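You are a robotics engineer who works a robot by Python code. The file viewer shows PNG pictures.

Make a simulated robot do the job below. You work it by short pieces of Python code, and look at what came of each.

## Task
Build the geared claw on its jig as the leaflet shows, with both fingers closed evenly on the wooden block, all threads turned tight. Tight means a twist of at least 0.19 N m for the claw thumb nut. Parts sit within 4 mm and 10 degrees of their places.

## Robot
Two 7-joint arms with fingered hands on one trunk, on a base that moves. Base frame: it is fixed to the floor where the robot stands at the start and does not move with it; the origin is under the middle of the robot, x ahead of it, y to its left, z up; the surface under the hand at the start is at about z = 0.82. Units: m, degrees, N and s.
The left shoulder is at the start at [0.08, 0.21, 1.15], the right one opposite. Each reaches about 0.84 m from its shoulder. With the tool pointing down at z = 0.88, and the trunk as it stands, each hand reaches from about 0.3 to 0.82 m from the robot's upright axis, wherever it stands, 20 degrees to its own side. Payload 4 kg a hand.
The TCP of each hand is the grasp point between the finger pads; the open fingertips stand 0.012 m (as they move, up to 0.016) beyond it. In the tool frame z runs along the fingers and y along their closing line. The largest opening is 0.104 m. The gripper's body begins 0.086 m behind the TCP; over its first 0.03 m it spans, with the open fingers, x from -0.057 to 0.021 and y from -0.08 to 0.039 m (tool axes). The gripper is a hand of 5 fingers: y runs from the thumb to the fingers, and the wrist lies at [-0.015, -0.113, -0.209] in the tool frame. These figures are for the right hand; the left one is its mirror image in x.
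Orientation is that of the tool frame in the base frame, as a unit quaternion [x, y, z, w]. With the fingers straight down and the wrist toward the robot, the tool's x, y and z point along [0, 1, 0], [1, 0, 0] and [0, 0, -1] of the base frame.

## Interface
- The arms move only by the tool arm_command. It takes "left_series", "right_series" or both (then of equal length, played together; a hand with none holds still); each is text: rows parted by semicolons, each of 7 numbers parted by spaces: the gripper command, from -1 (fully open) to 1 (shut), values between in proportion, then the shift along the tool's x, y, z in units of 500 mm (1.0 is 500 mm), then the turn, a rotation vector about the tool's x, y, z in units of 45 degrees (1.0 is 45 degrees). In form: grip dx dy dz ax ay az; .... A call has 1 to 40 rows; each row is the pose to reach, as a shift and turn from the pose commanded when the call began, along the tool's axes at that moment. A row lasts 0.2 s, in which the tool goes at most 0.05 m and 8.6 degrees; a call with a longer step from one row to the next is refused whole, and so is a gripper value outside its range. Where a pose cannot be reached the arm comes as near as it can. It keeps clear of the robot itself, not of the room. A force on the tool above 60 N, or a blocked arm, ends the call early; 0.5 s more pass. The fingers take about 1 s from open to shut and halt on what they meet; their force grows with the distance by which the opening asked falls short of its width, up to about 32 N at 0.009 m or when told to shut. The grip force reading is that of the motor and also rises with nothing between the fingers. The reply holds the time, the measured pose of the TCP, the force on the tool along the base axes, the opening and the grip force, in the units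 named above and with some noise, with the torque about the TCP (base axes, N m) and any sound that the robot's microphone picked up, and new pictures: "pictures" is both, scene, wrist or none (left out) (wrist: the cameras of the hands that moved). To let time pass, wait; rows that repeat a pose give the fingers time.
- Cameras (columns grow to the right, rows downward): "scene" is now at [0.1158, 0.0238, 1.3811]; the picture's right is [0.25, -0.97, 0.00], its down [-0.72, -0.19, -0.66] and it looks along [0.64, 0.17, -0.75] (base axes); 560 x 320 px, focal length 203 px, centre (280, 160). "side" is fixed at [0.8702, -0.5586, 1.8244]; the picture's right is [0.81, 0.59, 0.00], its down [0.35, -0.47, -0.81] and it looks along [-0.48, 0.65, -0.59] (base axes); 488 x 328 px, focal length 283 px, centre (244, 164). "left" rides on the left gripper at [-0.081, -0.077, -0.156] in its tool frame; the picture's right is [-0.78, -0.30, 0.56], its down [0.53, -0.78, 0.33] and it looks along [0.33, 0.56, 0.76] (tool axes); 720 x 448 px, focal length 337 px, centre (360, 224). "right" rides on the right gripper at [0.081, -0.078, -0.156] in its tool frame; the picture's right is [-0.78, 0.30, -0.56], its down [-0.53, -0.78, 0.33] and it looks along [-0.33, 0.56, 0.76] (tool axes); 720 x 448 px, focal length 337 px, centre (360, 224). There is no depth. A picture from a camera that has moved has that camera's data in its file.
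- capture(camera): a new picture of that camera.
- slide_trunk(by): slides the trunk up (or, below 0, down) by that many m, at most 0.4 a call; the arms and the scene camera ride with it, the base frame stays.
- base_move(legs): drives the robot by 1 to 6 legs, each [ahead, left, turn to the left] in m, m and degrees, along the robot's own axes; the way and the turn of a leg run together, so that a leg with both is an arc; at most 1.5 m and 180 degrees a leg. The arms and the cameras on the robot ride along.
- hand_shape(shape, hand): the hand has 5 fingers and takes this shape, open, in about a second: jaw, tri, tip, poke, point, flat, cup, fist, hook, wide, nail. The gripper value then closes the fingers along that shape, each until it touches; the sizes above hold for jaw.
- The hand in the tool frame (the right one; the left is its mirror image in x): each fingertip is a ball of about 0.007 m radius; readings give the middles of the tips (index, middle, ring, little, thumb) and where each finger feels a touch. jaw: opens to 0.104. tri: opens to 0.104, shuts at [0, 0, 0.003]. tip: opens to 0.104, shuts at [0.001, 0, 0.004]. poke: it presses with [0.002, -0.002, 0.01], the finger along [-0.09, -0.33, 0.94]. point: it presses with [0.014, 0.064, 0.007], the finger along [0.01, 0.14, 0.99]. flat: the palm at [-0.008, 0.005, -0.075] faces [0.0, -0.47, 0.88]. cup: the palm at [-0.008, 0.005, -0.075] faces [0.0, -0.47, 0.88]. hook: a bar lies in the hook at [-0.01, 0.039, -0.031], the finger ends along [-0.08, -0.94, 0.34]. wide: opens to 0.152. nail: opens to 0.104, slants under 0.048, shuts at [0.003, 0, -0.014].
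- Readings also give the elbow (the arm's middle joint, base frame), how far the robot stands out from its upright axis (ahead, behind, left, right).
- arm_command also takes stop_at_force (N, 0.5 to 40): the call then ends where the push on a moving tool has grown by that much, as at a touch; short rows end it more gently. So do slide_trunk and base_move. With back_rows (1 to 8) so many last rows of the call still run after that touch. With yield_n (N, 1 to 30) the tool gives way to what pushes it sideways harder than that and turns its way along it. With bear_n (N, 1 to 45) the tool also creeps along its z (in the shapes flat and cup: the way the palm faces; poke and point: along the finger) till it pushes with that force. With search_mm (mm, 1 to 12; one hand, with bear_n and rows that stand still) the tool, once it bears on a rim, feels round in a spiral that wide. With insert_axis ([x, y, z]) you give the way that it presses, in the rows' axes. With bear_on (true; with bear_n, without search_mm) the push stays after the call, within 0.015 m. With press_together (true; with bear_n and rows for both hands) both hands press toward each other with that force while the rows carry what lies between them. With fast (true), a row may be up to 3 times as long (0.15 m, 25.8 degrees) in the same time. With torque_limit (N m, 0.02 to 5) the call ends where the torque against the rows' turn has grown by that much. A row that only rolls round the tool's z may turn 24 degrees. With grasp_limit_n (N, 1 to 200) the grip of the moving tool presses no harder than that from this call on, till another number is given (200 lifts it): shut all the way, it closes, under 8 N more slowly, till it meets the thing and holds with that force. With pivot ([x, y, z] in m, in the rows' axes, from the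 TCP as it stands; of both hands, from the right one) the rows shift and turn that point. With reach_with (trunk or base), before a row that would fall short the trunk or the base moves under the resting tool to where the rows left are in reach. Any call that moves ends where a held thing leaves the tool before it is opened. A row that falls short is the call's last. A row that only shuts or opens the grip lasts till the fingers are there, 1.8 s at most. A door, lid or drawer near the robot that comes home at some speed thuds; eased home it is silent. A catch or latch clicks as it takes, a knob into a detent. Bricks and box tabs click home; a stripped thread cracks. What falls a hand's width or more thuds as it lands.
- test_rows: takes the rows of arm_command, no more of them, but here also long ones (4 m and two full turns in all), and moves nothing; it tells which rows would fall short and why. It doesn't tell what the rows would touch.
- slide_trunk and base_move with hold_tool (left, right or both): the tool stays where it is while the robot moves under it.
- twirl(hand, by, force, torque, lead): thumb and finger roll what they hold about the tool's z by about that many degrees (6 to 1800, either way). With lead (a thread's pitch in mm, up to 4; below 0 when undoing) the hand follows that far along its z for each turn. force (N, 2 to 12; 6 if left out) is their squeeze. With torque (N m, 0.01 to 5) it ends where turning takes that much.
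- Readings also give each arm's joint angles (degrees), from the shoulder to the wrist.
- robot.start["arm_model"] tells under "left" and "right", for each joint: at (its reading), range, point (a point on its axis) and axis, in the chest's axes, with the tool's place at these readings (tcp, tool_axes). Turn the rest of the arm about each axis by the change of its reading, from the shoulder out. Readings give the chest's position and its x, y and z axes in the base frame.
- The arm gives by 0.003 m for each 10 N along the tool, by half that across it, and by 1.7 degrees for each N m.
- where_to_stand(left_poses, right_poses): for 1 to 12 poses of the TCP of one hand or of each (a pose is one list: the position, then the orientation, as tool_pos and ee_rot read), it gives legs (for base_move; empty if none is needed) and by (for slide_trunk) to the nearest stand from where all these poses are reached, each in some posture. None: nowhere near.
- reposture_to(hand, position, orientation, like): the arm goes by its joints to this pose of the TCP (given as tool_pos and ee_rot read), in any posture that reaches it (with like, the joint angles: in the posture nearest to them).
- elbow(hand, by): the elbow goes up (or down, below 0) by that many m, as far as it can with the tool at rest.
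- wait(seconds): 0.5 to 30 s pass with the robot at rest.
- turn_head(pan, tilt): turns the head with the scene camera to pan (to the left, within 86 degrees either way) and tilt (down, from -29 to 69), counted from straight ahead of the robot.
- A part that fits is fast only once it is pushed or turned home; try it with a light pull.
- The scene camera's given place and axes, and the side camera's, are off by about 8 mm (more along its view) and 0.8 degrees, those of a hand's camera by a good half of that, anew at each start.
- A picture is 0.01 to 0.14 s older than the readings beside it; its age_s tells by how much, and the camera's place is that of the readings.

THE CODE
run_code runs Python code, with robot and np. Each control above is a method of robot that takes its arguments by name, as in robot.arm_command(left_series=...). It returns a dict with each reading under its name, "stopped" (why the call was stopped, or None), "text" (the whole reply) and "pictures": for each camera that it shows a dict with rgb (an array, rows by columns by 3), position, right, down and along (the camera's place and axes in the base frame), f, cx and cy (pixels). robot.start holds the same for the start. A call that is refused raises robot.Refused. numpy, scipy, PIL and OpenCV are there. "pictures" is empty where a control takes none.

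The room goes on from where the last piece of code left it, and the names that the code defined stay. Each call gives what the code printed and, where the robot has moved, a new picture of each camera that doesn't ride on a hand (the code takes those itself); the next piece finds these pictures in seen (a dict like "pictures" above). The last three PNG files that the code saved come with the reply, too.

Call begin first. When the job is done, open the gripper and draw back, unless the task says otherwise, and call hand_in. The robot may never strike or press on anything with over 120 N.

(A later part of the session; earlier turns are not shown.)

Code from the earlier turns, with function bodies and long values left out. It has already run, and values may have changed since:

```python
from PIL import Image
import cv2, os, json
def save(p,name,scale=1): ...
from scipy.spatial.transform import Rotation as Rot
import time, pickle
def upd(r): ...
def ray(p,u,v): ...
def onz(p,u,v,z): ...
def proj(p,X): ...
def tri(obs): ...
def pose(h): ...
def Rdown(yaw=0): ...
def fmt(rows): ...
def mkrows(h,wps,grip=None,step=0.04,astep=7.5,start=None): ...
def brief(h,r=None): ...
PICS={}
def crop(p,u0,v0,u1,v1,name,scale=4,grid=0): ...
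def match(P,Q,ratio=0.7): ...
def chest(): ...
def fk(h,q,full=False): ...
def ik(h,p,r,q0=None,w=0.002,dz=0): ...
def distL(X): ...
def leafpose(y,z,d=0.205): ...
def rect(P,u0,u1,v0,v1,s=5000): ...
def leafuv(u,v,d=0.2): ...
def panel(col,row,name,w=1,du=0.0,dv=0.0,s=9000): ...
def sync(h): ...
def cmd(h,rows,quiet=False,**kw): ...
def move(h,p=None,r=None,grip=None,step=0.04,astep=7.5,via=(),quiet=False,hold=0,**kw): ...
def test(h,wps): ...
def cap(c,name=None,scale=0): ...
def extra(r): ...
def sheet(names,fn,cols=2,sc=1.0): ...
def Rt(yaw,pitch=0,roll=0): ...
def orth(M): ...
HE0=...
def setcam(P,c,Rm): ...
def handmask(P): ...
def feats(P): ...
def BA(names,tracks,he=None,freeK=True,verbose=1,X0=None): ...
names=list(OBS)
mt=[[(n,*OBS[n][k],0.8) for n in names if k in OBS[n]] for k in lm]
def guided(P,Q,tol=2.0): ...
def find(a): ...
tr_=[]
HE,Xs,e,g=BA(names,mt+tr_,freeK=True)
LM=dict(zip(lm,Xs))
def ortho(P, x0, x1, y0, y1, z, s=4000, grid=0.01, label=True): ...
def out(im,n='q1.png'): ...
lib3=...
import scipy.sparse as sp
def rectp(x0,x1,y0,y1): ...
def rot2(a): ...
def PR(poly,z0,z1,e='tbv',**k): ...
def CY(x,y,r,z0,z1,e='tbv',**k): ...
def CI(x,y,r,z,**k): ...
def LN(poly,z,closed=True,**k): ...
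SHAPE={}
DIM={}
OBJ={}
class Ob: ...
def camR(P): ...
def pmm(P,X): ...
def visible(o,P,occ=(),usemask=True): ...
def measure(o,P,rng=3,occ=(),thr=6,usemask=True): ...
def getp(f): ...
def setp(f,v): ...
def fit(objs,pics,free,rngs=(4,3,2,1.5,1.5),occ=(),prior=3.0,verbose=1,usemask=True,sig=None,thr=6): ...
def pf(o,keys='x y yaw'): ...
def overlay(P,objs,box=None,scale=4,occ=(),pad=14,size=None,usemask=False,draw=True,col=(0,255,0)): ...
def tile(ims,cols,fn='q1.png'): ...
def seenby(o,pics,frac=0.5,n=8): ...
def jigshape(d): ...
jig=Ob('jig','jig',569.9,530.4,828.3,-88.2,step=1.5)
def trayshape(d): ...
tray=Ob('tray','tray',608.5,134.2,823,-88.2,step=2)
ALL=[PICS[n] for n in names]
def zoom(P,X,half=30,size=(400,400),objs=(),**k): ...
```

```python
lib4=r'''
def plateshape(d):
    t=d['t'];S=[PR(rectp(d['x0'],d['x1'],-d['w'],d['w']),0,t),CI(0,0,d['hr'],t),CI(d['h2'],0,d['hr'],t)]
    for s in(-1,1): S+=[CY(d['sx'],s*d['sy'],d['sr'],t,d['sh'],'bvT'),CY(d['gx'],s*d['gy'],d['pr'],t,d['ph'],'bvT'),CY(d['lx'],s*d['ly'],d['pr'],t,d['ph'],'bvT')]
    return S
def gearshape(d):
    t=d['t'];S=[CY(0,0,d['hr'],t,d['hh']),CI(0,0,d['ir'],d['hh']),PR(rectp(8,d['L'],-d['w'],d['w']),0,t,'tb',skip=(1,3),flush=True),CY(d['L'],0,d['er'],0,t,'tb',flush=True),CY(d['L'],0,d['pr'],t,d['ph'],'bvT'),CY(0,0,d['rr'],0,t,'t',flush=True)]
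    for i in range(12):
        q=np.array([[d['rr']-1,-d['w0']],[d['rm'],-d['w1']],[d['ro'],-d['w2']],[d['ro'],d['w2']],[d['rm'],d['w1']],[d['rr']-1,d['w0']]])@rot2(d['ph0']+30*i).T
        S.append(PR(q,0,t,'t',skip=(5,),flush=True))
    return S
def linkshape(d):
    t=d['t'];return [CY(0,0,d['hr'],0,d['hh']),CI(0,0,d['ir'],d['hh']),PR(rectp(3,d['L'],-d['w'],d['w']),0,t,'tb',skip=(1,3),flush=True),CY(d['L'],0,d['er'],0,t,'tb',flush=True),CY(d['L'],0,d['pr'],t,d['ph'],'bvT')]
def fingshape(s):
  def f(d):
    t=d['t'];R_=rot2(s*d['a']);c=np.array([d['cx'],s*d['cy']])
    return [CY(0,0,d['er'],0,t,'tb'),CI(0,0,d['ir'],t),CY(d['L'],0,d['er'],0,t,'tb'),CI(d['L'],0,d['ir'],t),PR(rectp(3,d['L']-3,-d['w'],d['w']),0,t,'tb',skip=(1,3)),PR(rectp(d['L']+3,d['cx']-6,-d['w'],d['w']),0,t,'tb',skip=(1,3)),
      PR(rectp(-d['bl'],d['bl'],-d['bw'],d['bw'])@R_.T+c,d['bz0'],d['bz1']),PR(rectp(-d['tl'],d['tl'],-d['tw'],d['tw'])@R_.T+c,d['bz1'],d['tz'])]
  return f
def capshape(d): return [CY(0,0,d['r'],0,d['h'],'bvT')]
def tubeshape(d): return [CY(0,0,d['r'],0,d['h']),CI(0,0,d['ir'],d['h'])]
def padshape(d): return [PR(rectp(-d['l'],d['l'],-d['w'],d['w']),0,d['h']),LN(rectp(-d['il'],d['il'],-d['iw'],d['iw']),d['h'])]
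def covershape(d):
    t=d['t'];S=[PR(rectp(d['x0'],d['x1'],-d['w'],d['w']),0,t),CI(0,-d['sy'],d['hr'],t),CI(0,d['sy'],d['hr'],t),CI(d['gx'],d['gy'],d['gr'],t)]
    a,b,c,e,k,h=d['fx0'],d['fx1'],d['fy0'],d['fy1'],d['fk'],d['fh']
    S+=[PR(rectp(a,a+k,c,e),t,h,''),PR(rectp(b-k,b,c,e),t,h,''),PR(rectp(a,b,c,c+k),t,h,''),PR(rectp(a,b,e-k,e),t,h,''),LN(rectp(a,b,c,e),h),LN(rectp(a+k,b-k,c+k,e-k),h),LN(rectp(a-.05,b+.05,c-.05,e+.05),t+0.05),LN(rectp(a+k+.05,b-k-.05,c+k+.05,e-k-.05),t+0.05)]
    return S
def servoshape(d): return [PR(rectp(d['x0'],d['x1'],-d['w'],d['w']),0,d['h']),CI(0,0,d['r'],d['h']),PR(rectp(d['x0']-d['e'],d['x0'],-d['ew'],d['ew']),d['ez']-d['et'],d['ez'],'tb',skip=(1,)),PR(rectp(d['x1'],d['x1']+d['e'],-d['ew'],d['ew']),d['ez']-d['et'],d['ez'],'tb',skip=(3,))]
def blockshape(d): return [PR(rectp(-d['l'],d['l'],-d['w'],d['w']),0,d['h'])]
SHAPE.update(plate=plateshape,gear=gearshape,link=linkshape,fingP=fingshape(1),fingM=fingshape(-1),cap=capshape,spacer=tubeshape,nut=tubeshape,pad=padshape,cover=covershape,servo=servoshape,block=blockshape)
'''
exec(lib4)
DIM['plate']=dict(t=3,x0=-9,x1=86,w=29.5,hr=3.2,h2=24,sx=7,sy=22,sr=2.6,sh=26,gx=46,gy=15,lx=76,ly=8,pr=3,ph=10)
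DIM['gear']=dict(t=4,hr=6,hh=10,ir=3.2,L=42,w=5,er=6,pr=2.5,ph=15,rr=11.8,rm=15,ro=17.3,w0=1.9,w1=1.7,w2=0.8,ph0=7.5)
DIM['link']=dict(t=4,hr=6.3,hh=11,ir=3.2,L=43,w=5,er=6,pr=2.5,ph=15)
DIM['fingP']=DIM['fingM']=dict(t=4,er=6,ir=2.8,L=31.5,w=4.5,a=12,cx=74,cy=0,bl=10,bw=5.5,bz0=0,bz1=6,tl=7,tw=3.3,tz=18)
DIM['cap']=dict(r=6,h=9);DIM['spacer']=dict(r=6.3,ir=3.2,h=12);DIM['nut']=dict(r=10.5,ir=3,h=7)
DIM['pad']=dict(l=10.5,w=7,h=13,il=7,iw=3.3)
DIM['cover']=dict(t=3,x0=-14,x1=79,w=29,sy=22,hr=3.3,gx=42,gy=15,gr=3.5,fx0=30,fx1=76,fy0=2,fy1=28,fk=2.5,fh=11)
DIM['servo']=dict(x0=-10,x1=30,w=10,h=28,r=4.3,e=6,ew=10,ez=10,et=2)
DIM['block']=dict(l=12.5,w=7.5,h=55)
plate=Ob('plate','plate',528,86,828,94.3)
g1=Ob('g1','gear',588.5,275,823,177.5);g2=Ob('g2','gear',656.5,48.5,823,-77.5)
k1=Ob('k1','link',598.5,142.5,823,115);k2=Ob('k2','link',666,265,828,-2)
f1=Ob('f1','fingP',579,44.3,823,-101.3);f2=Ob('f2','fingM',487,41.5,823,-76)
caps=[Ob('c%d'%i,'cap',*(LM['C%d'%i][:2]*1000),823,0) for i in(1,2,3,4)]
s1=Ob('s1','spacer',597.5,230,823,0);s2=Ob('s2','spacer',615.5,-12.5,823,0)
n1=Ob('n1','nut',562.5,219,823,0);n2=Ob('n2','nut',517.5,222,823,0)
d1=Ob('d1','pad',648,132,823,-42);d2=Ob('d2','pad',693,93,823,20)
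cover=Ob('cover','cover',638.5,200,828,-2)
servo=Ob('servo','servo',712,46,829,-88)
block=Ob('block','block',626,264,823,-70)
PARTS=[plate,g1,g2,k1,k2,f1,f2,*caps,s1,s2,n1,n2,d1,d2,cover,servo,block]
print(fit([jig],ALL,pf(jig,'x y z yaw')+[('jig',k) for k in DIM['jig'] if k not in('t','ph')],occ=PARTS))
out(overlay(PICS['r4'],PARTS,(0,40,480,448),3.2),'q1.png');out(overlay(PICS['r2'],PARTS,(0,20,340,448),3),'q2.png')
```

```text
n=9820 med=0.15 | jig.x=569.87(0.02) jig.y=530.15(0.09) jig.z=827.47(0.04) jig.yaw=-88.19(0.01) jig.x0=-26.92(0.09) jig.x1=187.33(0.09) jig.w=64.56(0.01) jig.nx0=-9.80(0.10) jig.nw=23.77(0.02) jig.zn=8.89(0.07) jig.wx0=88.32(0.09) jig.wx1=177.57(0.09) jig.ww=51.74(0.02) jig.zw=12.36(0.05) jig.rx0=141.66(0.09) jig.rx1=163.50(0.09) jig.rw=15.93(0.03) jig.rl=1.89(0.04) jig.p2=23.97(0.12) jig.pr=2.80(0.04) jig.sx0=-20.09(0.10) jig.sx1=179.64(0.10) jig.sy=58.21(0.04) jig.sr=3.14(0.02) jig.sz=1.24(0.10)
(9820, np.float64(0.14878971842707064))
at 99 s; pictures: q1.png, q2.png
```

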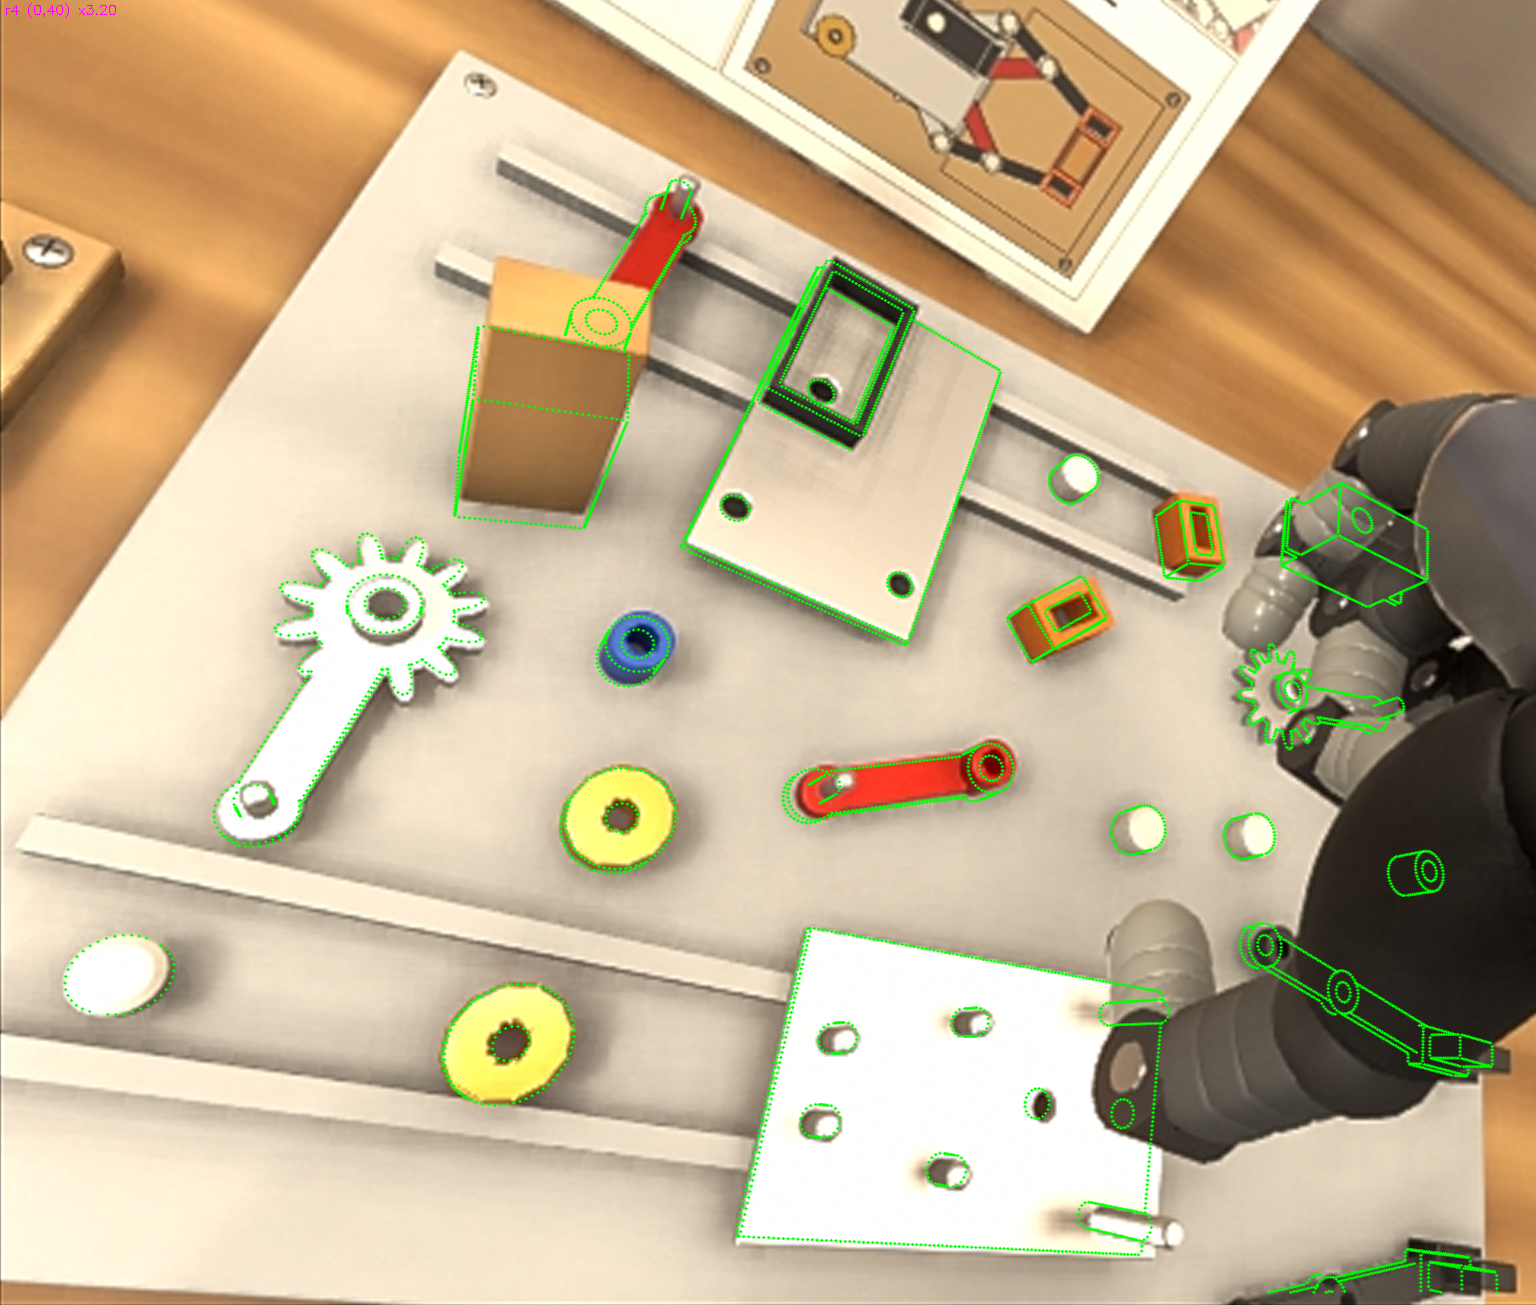

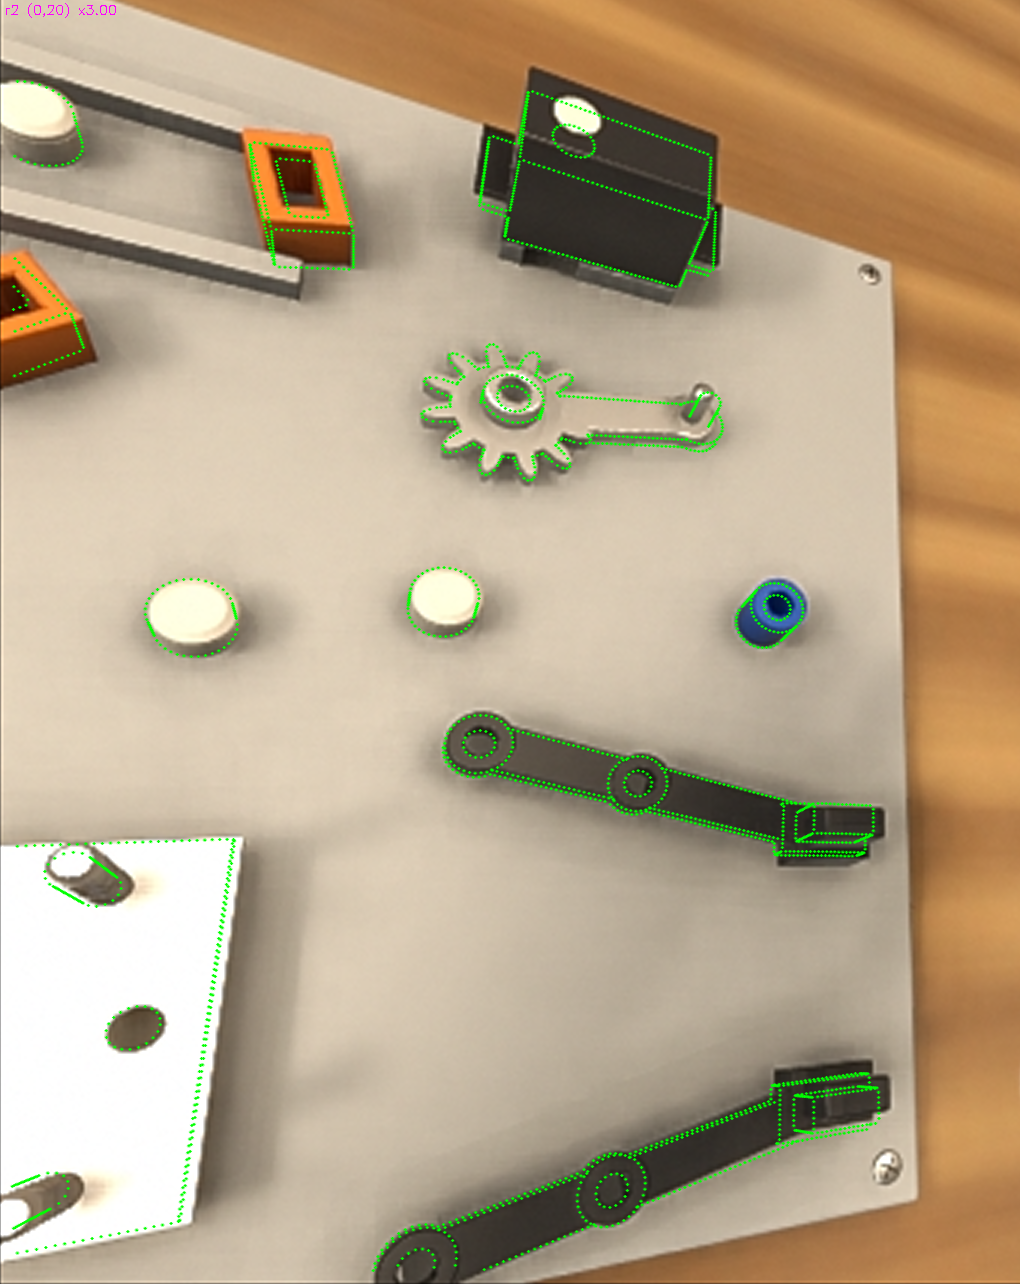

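```python
t0=time.time()
def dims(t,skip=''): return [(t,k) for k in DIM[t] if k not in skip.split()]
def near(objs,pics,frac=0.4,n=8):
    L=[]
    for o in objs:
        for P in seenby(o,pics,frac,n):
            if not any(P is q for q in L): L.append(P)
    return L
DIM['block']['h']=70;block.v['x']+=1.5;DIM['servo']['h']=35;DIM['pad']['h']=15;DIM['spacer']['h']=14;DIM['link']['L']=41;DIM['gear']['L']=41;DIM['gear']['ph']=17;DIM['link']['ph']=17;DIM['plate']['sh']=30
tray.v['x']-=1;DIM['tray'].update(w=126,ya1=-101,ya2=-69,a0=-169)
fit([tray],ALL,pf(tray,'x y z yaw')+dims('tray','t a1'),occ=PARTS,rngs=(5,4,3,2,1.5))
RG=(6,4,3,2,1.5,1.5)
fit([block],near([block],ALL),pf(block)+dims('block'),rngs=(10,8,6,4,2,1.5),prior=6)
fit([plate],near([plate],ALL,0.2),pf(plate,'x y z yaw')+dims('plate'),rngs=RG)
fit([cover],near([cover],ALL),pf(cover,'x y z yaw')+dims('cover'),rngs=RG,occ=[block])
fit([servo],near([servo],ALL),pf(servo,'x y z yaw')+dims('servo','et'),rngs=RG)
print(time.time()-t0)
ims=[]
for o in(block,plate,cover,servo): ims+=[overlay(P,[o],size=(400,400),occ=[block]) for P in seenby(o,ALL,0.4,4)]
tile(ims,4)
```

```text
n=9319 med=0.13 | tray.x=607.01(0.02) tray.y=134.00(0.03) tray.z=823.28(0.04) tray.yaw=-88.25(0.01) tray.l=184.28(0.03) tray.w=129.27(0.03) tray.si=9.10(0.06) tray.sr=1.56(0.05) tray.sz=2.60(0.15) tray.rz=6.53(0.05) tray.rw=2.79(0.01) tray.a0=-171.19(0.09) tray.b0=-164.27(0.11) tray.b1=45.31(0.12) tray.ya1=-99.56(0.03) tray.ya2=-67.59(0.03) tray.yb1=68.27(0.03) tray.yb2=102.26(0.03)
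n=2168 med=0.27 | block.x=628.41(0.02) block.y=264.48(0.02) block.yaw=-70.99(0.12) block.l=11.91(0.02) block.w=6.74(0.02) block.h=74.89(0.07)
n=3080 med=0.15 | plate.x=527.78(0.02) plate.y=85.29(0.07) plate.z=833.52(0.15) plate.yaw=94.56(0.02) plate.t=0.07(0.15) plate.x0=-10.07(0.07) plate.x1=88.08(0.07) plate.w=29.67(0.01) plate.hr=3.41(0.04) plate.h2=24.02(0.10) plate.sx=5.99(0.07) plate.sy=22.13(0.02) plate.sr=2.87(0.02) plate.sh=25.20(0.39) plate.gx=48.02(0.09) plate.gy=15.03(0.04) plate.lx=78.14(0.09) plate.ly=8.00(0.04) plate.pr=2.80(0.03) plate.ph=10.64(0.26)
n=6063 med=0.21 | cover.x=637.82(0.05) cover.y=200.15(0.02) cover.z=832.58(0.08) cover.yaw=-2.62(0.03) cover.t=0.35(0.08) cover.x0=-13.79(0.06) cover.x1=78.57(0.10) cover.w=28.38(0.02) cover.sy=22.05(0.05) cover.hr=3.40(0.04) cover.gx=41.92(0.09) cover.gy=15.15(0.07) cover.gr=3.79(0.05) cover.fx0=29.35(0.06) cover.fx1=75.10(0.07) cover.fy0=2.47(0.03) cover.fy1=27.74(0.03) cover.fk=2.12(0.03) cover.fh=10.13(0.09)
n=1367 med=0.17 | servo.x=710.26(0.08) servo.y=46.41(0.11) servo.z=830.32(0.16) servo.yaw=-88.28(0.13) servo.x0=-10.17(0.11) servo.x1=29.80(0.12) servo.w=9.70(0.05) servo.h=35.82(0.14) servo.r=4.64(0.08) servo.e=6.84(0.06) servo.ew=9.34(0.10) servo.ez=14.34(0.17)
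17.431508779525757
at 99 s; pictures: q1.png
```

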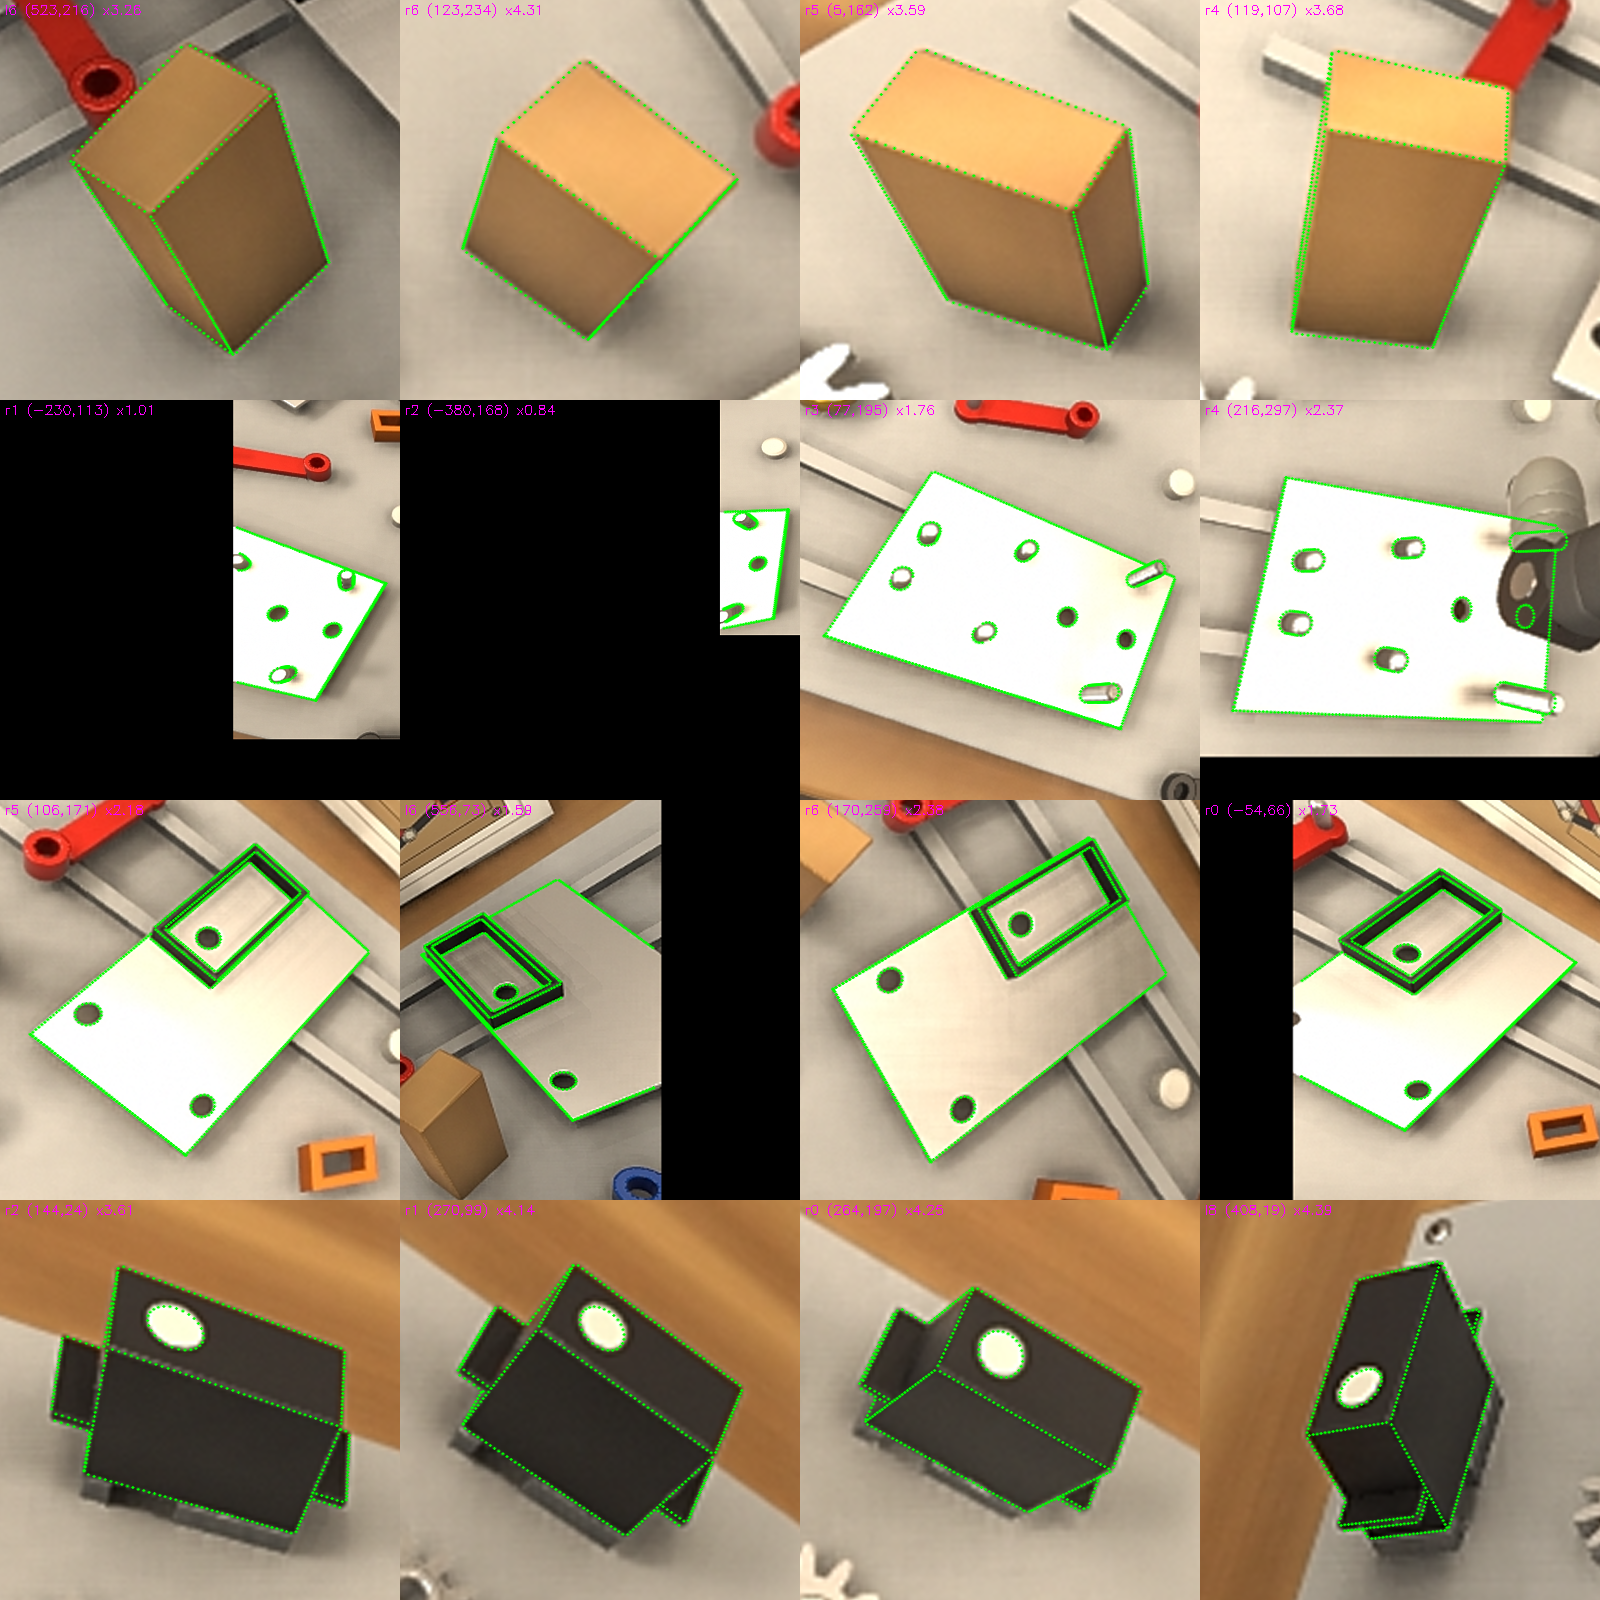

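```python
t0=time.time()
def fitgroup(os_,extra='',skip='',**k):
    fr=[]
    for o in os_: fr+=pf(o,('x y' if o.typ in('cap','nut','spacer') else 'x y yaw')+' '+extra)
    return fit(os_,near(os_,ALL,0.4,6),fr+dims(os_[0].typ,skip),**{'rngs':RG,'occ':[block],**k})
for o in PARTS:
    if o.v['z']==823: o.v['z']=tray.v['z']
fitgroup([g1,g2],skip='rm');fitgroup([k1,k2],'z');fitgroup(caps);fitgroup([s1,s2]);fitgroup([n1,n2]);fitgroup([d1,d2])
print(time.time()-t0)
ims=[]
for o in(g1,g2,k1,k2,caps[0],caps[1],s1,s2,n1,n2,d1,d2): ims+=[overlay(P,[o],size=(390,260),occ=[block],pad=5) for P in seenby(o,ALL,0.6,2)]
tile(ims,4)
```

```text
n=4553 med=0.19 | g1.x=587.00(0.02) g1.y=273.90(0.02) g1.yaw=176.47(0.05) g2.x=656.60(0.03) g2.y=48.75(0.03) g2.yaw=-76.86(0.07) gear.t=5.92(0.05) gear.hr=5.50(0.03) gear.hh=13.06(0.08) gear.ir=3.25(0.04) gear.L=39.91(0.05) gear.w=4.89(0.02) gear.er=5.81(0.04) gear.pr=2.39(0.04) gear.ph=15.95(0.30) gear.rr=11.78(0.03) gear.ro=17.25(0.04) gear.w0=2.01(0.04) gear.w1=1.62(0.04) gear.w2=0.72(0.06) gear.ph0=7.55(0.08)
n=3017 med=0.18 | k1.x=599.12(0.03) k1.y=143.22(0.03) k1.yaw=115.75(0.07) k1.z=823.49(0.11) k2.x=667.61(0.05) k2.y=264.16(0.03) k2.yaw=-3.18(0.07) k2.z=830.75(0.10) link.t=5.37(0.11) link.hr=5.92(0.02) link.hh=13.47(0.12) link.ir=3.19(0.04) link.L=39.97(0.05) link.w=4.95(0.02) link.er=5.94(0.03) link.pr=2.40(0.04) link.ph=13.73(0.27)
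n=1464 med=0.28 | c1.x=516.37(0.05) c1.y=281.64(0.06) c2.x=598.40(0.05) c2.y=92.46(0.05) c3.x=607.85(0.05) c3.y=54.46(0.06) c4.x=695.59(0.07) c4.y=135.78(0.05) cap.r=6.07(0.02) cap.h=8.48(0.11)
n=943 med=0.17 | s1.x=597.83(0.03) s1.y=229.63(0.03) s2.x=615.60(0.05) s2.y=-12.37(0.06) spacer.r=6.38(0.02) spacer.ir=3.33(0.04) spacer.h=14.51(0.11)
n=1634 med=0.31 | n1.x=561.77(0.03) n1.y=219.84(0.03) n2.x=517.45(0.03) n2.y=222.82(0.03) nut.r=9.74(0.02) nut.ir=3.47(0.03) nut.h=11.71(0.07)
n=2248 med=0.17 | d1.x=647.65(0.03) d1.y=130.72(0.03) d1.yaw=-48.10(0.19) d2.x=694.23(0.05) d2.y=94.11(0.03) d2.yaw=19.42(0.20) pad.l=11.04(0.03) pad.w=7.51(0.02) pad.h=14.32(0.06) pad.il=7.25(0.06) pad.iw=3.76(0.04)
18.564319610595703
at 99 s; pictures: q1.png
```

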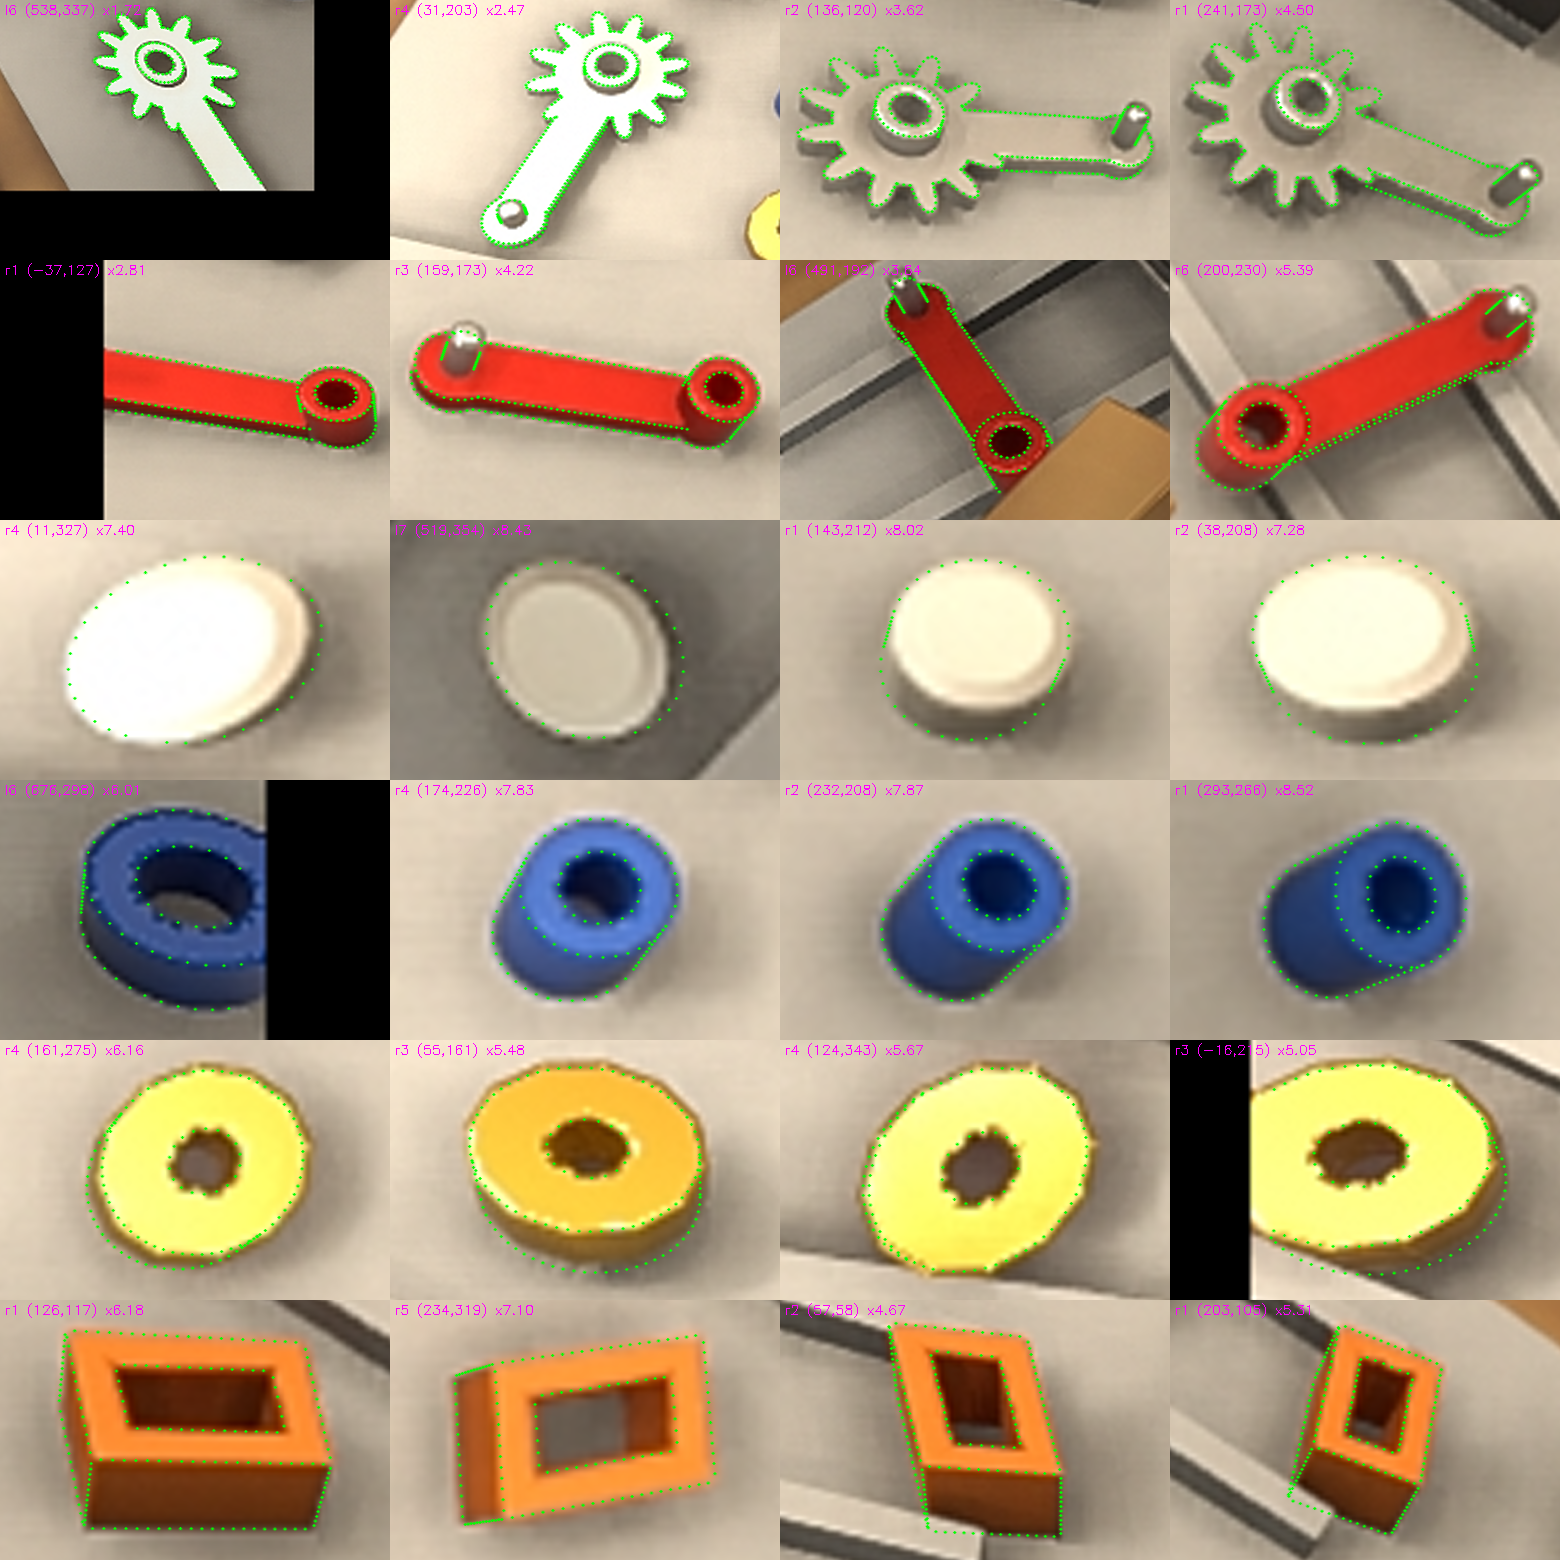

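```python
lib5=r'''
from scipy.sparse.linalg import spsolve
def pjac(P,X):
    """uv, d uv/d X (mm), d uv/d theta (world rotation of the camera, mrad)"""
    Rm=camR(P);D=X-P['position']*1000;Y=D@Rm;f=P['f'];z=Y[:,2]
    uv=Y[:,:2]/z[:,None]*f+[360,224];A=np.zeros((len(X),2,3));A[:,0,0]=A[:,1,1]=f/z;A[:,:,2]=-Y[:,:2]*f/z[:,None]**2
    JX=A@Rm.T;Jt=np.cross(JX,D[:,None,:])*1e-3
    return uv,JX,Jt
def movecam(P,d): setcam(P,P['position']+d[:3]*1e-3,Rot.from_rotvec(d[3:]*1e-3).as_matrix()@camR(P))
def toolof(P,he=None):
    hp,hr=(he or HE)[P['cam']];r=Rot.from_matrix(camR(P))*hr.inv();return P['position']-r.apply(hp),r
def joint(pics,objs,free,tracks,Xs,iters=4,rng=1.5):
    global HE
    N=len(pics);ni={P['name']:i for i,P in enumerate(pics)};nF=len(free);oF=6*N;oG=oF+nF;oX=oG+26;nx=oX+3*len(Xs)
    x0=np.array([getp(f) for f in free]);G=GG
    ob={i:[] for i in range(N)}
    for j,t in enumerate(tracks):
        for o in t:
            if o[0] in ni: ob[ni[o[0]]].append((j,*o[1:]))
    for it in range(iters):
        I_=[];J_=[];V_=[];E=[];W=[];row=0
        def add(r,c,v):
            r,c,v=np.broadcast_arrays(r,c,v);I_.append(r.ravel());J_.append(c.ravel());V_.append(v.ravel())
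        ee=[]
        for i,P in enumerate(pics):
            s=int(P['cam']=='right');cam=P['position']*1000
            for o in objs:
                k,m,n,w=measure(o,P,rng,objs)
                if len(k)<4: continue
                X=o.edges(cam)[0][k];uv,JX,Jt=pjac(P,X);e=((uv-m)*n).sum(1);r=row+np.arange(len(k));row+=len(k)
                a=np.einsum('ni,nij->nj',n,JX);add(r[:,None],6*i+np.arange(6),np.c_[-a,np.einsum('ni,nij->nj',n,Jt)]);add(r,oG+24+s,((uv-[360,224])*n).sum(1)/P['f'])
                for q,f in enumerate(free):
                    if f[0] is o or f[0]==o.typ:
                        v=getp(f);setp(f,v+0.01);add(r,oF+q,((o.edges(cam)[0][k]-X)*a).sum(1)/0.01);setp(f,v)
                E.append(e);W.append(w/(1+(e/0.4)**2)/0.6**2);ee.append(e)
            if ob[i]:
                A=np.array(ob[i]);j=A[:,0].astype(int);uv,JX,Jt=pjac(P,Xs[j]);e=uv-A[:,1:3];r=row+np.arange(2*len(j)).reshape(-1,2);row+=2*len(j)
                add(r[:,:,None],6*i+np.arange(6),np.concatenate([-JX,Jt],2));add(r[:,:,None],oX+3*j[:,None,None]+np.arange(3),JX);add(r,oG+24+s,(uv-[360,224])/P['f'])
                E.append(e.ravel());W.append(np.repeat(1/(1+(e**2).sum(1)/0.5**2)/0.5**2,2))
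            def pri(d):
                g=G+np.r_[d[6:],0,0];h=P['cam'];hp=HE0[h][0]+g[6*s:6*s+3]*1e-3;hr=HE0[h][1]*Rot.from_rotvec(g[6*s+3:6*s+6]*1e-3)
                tr=Rot.from_rotvec(d[3:6]*1e-3)*Rot.from_matrix(camR(P))*hr.inv();tp=P['position']+d[:3]*1e-3-tr.apply(hp)
                return np.r_[(tp-P['tp'])*1e3/1.0,(tr*P['tr'].inv()).as_rotvec()*1e3/1.6,((tp-P['cp'])*1e3-g[12+6*s:15+6*s])/1.5,((tr*P['cr'].inv()).as_rotvec()*1e3-g[15+6*s:18+6*s])/3]
            e=pri(np.zeros(30));Jp=np.array([(pri(d*1e-3)-e)/1e-3 for d in np.eye(30)]).T;r=row+np.arange(12);row+=12
            add(r[:,None],np.r_[6*i+np.arange(6),oG+np.arange(24)],Jp);E.append(e);W.append(np.ones(12));P['pe']=e
        sg=np.r_[np.tile([6,6,6,10,10,10],4),0.5,0.5];r=row+np.arange(26);row+=26;add(r,oG+np.arange(26),1/sg);E.append(G/sg);W.append(np.ones(26))
        r=row+np.arange(nF);row+=nF;add(r,oF+np.arange(nF),np.full(nF,0.5));E.append((np.array([getp(f) for f in free])-x0)*0.5);W.append(np.ones(nF))
        J=sp.csr_matrix((np.concatenate(V_),(np.concatenate(I_),np.concatenate(J_))),shape=(row,nx));e=np.concatenate(E);w=np.concatenate(W)
        d=-spsolve((J.T@sp.diags(w)@J+1e-6*sp.eye(nx)).tocsc(),J.T@(w*e))
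        for i,P in enumerate(pics): movecam(P,d[6*i:6*i+6])
        for q,f in enumerate(free): setp(f,getp(f)+d[oF+q])
        G+=d[oG:oX];Xs+=d[oX:].reshape(-1,3)
        for P in pics: P['f']=337.4+G[24+int(P['cam']=='right')]
        HE={h:(HE0[h][0]+G[6*s:6*s+3]*1e-3,HE0[h][1]*Rot.from_rotvec(G[6*s+3:6*s+6]*1e-3)) for s,h in enumerate(('left','right'))}
        print(it,'edge med %.3f'%np.median(np.abs(np.concatenate(ee))),'cam step %.2f'%np.abs(d[:oF]).max(),np.round(G[:12],2),np.round(G[24:],2))
    print('prior resid',np.array([P['pe'] for P in pics]).std(0)*[1,1,1,1.6,1.6,1.6,1.5,1.5,1.5,3,3,3])
'''
exec(lib5)
t0=time.time()
GG=np.r_[g[:24]*np.tile([1,1,1,10,10,10],4),g[24:26]]
XS=Xs[len(mt):]*1000
DIM['plate'].update(t=3,sh=28,ph=13.6);plate.v['z']=830.5;DIM['cover'].update(t=3,fh=12.8);cover.v['z']=830
DIM['tray'].update(si=7,sr=3.15,sz=1.2,w=127.5);tray.v['x']=607.0
SHAPE['nut']=lambda d:[CY(0,0,d['r'],0,d['h'],'t'),CI(0,0,d['ir'],d['h'])]
SHAPE['cap']=lambda d:[CY(0,0,d['r'],0,d['h'],'tv')]
tile([overlay(PICS[n],[tray],(0,0,720,448),1.1,occ=PARTS) for n in('r2','r7','r3','l7')],2)
```

```text
at 99 s; pictures: q1.png
```

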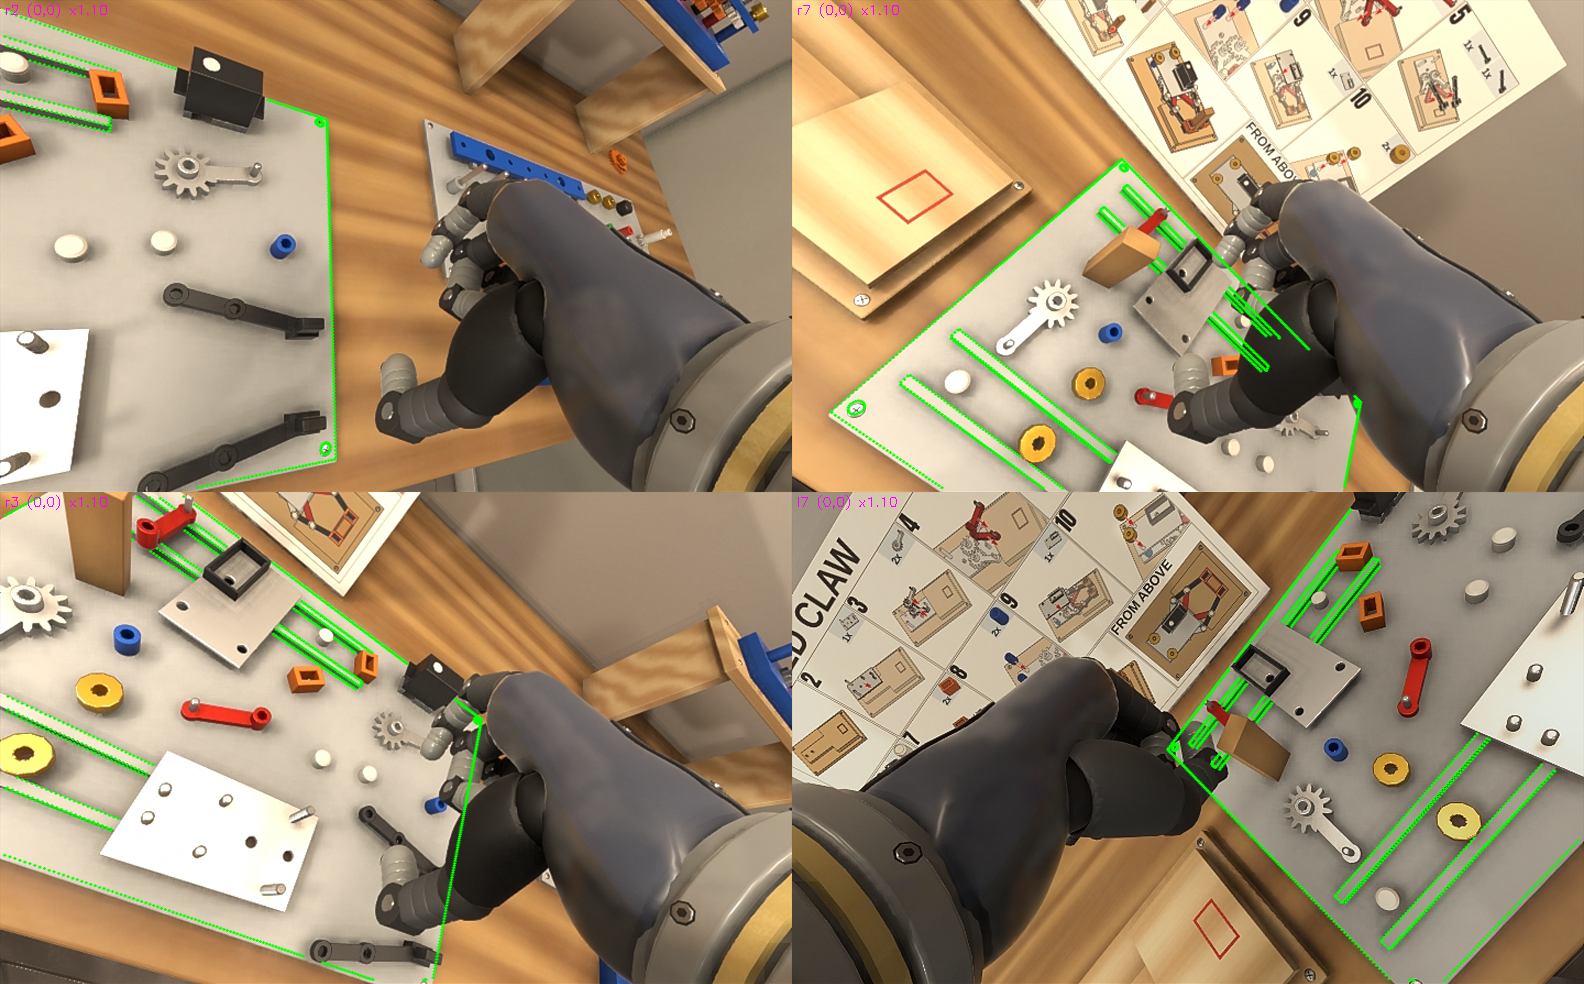

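```python
t0=time.time()
DIM['tray'].update(si=7.3,w=129.3)
objs=[jig,tray,plate,g1,g2,k1,k2,s1,s2,n1,n2,d1,d2,cover,servo,block,*caps]
fitgroup(caps,rngs=(3,2,1.5));fitgroup([n1,n2],rngs=(3,2,1.5))
free=pf(jig,'x y z yaw')+dims('jig','t ph p2')+pf(tray,'x y z yaw')+dims('tray','t a1')+pf(plate,'x y z yaw')+[('plate',k) for k in('x0','x1','w')]+pf(cover,'x y z yaw')+dims('cover','t sy')
for o in(g1,g2,k1,k2,d1,d2,servo,block): free+=pf(o,'x y z yaw')
for o in(s1,s2,n1,n2,*caps): free+=pf(o,'x y z')
DIM['jig']['p2']=24
joint(ALL,objs,free,tr_,XS,iters=4,rng=2)
print(time.time()-t0)
for o in objs: print(o)
for t in('jig','tray','cover','plate'): print(t,{k:round(v,2) for k,v in DIM[t].items()})
```

```text
n=1528 med=0.22 | c1.x=516.28(0.04) c1.y=281.52(0.05) c2.x=598.43(0.04) c2.y=92.45(0.04) c3.x=607.97(0.05) c3.y=54.31(0.05) c4.x=695.73(0.07) c4.y=135.71(0.05) cap.r=6.07(0.02) cap.h=8.34(0.07)
n=1137 med=0.24 | n1.x=561.70(0.03) n1.y=219.86(0.03) n2.x=517.41(0.03) n2.y=222.87(0.03) nut.r=9.81(0.02) nut.ir=3.48(0.03) nut.h=11.77(0.07)
0 edge med 0.185 cam step 2.89 [ 1.68 -7.   -1.84 -1.71 -8.65  2.86  8.88 -5.88 -2.14 -4.88  2.23  4.7 ] [-0.32 -0.35]
1 edge med 0.145 cam step 0.64 [ 1.79 -7.04 -1.83 -1.56 -8.26  2.6   8.97 -5.9  -2.19 -5.06  2.43  4.46] [-0.28 -0.24]
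2 edge med 0.141 cam step 0.22 [ 1.81 -7.05 -1.84 -1.52 -8.15  2.53  9.   -5.91 -2.21 -5.09  2.51  4.4 ] [-0.27 -0.2 ]
3 edge med 0.141 cam step 0.10 [ 1.82 -7.05 -1.85 -1.52 -8.12  2.52  9.01 -5.92 -2.22 -5.08  2.54  4.39] [-0.27 -0.19]
prior resid [0.3354 0.4313 0.6154 1.1373 1.0977 1.0146 1.2181 1.0647 1.547  2.6694 2.6391 2.2681]
47.721973180770874
jig x=569.92 y=530.47 z=826.68 yaw=-88.20 rx=0.00 ry=0.00
tray x=607.10 y=133.73 z=822.88 yaw=-88.22 rx=0.00 ry=0.00
plate x=527.66 y=85.27 z=830.90 yaw=94.54 rx=0.00 ry=0.00
g1 x=586.95 y=273.93 z=823.42 yaw=176.40 rx=0.00 ry=0.00
g2 x=656.84 y=48.50 z=823.05 yaw=-76.86 rx=0.00 ry=0.00
k1 x=599.17 y=143.18 z=823.48 yaw=115.80 rx=0.00 ry=0.00
k2 x=667.75 y=264.15 z=830.50 yaw=-3.18 rx=0.00 ry=0.00
s1 x=597.85 y=229.59 z=823.32 yaw=0.00 rx=0.00 ry=0.00
s2 x=615.74 y=-12.77 z=823.02 yaw=0.00 rx=0.00 ry=0.00
n1 x=561.68 y=219.79 z=823.00 yaw=0.00 rx=0.00 ry=0.00
n2 x=517.29 y=222.85 z=823.09 yaw=0.00 rx=0.00 ry=0.00
d1 x=647.70 y=130.68 z=823.41 yaw=-48.10 rx=0.00 ry=0.00
d2 x=694.38 y=94.05 z=823.31 yaw=19.44 rx=0.00 ry=0.00
cover x=637.81 y=200.12 z=830.10 yaw=-2.71 rx=0.00 ry=0.00
servo x=710.22 y=46.36 z=830.72 yaw=-88.18 rx=0.00 ry=0.00
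block x=628.51 y=264.55 z=823.09 yaw=-71.19 rx=0.00 ry=0.00
c1 x=516.15 y=281.62 z=824.05 yaw=0.00 rx=0.00 ry=0.00
c2 x=598.40 y=92.37 z=823.45 yaw=0.00 rx=0.00 ry=0.00
c3 x=607.94 y=54.18 z=823.50 yaw=0.00 rx=0.00 ry=0.00
c4 x=695.69 y=135.67 z=823.57 yaw=0.00 rx=0.00 ry=0.00
jig {'x0': -26.87, 'x1': 187.51, 'w': 64.65, 'nx0': -9.82, 'nw': 23.8, 'zn': 8.8, 'wx0': 88.35, 'wx1': 177.71, 'ww': 51.81, 'zw': 12.64, 'rx0': 141.73, 'rx1': 163.6, 'rw': 15.95, 'rl': 1.88, 'p2': 24, 'pr': 2.8, 'ph': 13, 'sx0': -20.03, 'sx1': 179.82, 'sy': 58.28, 'sr': 3.13, 'sz': 1.34, 't': 8}
tray {'l': 184.62, 'w': 129.55, 'si': 7.53, 'sr': 3.17, 'sz': 1.12, 'rz': 6.51, 'rw': 2.8, 'a0': -171.55, 'a1': 46, 'b0': -164.5, 'b1': 45.17, 'ya1': -99.74, 'ya2': -67.69, 'yb1': 68.5, 'yb2': 102.53, 't': 2}
cover {'t': 3, 'x0': -13.61, 'x1': 78.67, 'w': 28.29, 'sy': 22.05, 'hr': 3.39, 'gx': 41.88, 'gy': 15.18, 'gr': 3.74, 'fx0': 29.35, 'fx1': 75.14, 'fy0': 2.52, 'fy1': 27.79, 'fk': 2.16, 'fh': 12.68}
plate {'t': 3, 'x0': -10.02, 'x1': 88.04, 'w': 29.63, 'hr': 3.41, 'h2': 24.02, 'sx': 5.99, 'sy': 22.13, 'sr': 2.87, 'sh': 28, 'gx': 48.02, 'gy': 15.03, 'lx': 78.14, 'ly': 8.0, 'pr': 2.8, 'ph': 13.6}
at 99 s; pictures: none, as the robot has not moved
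```

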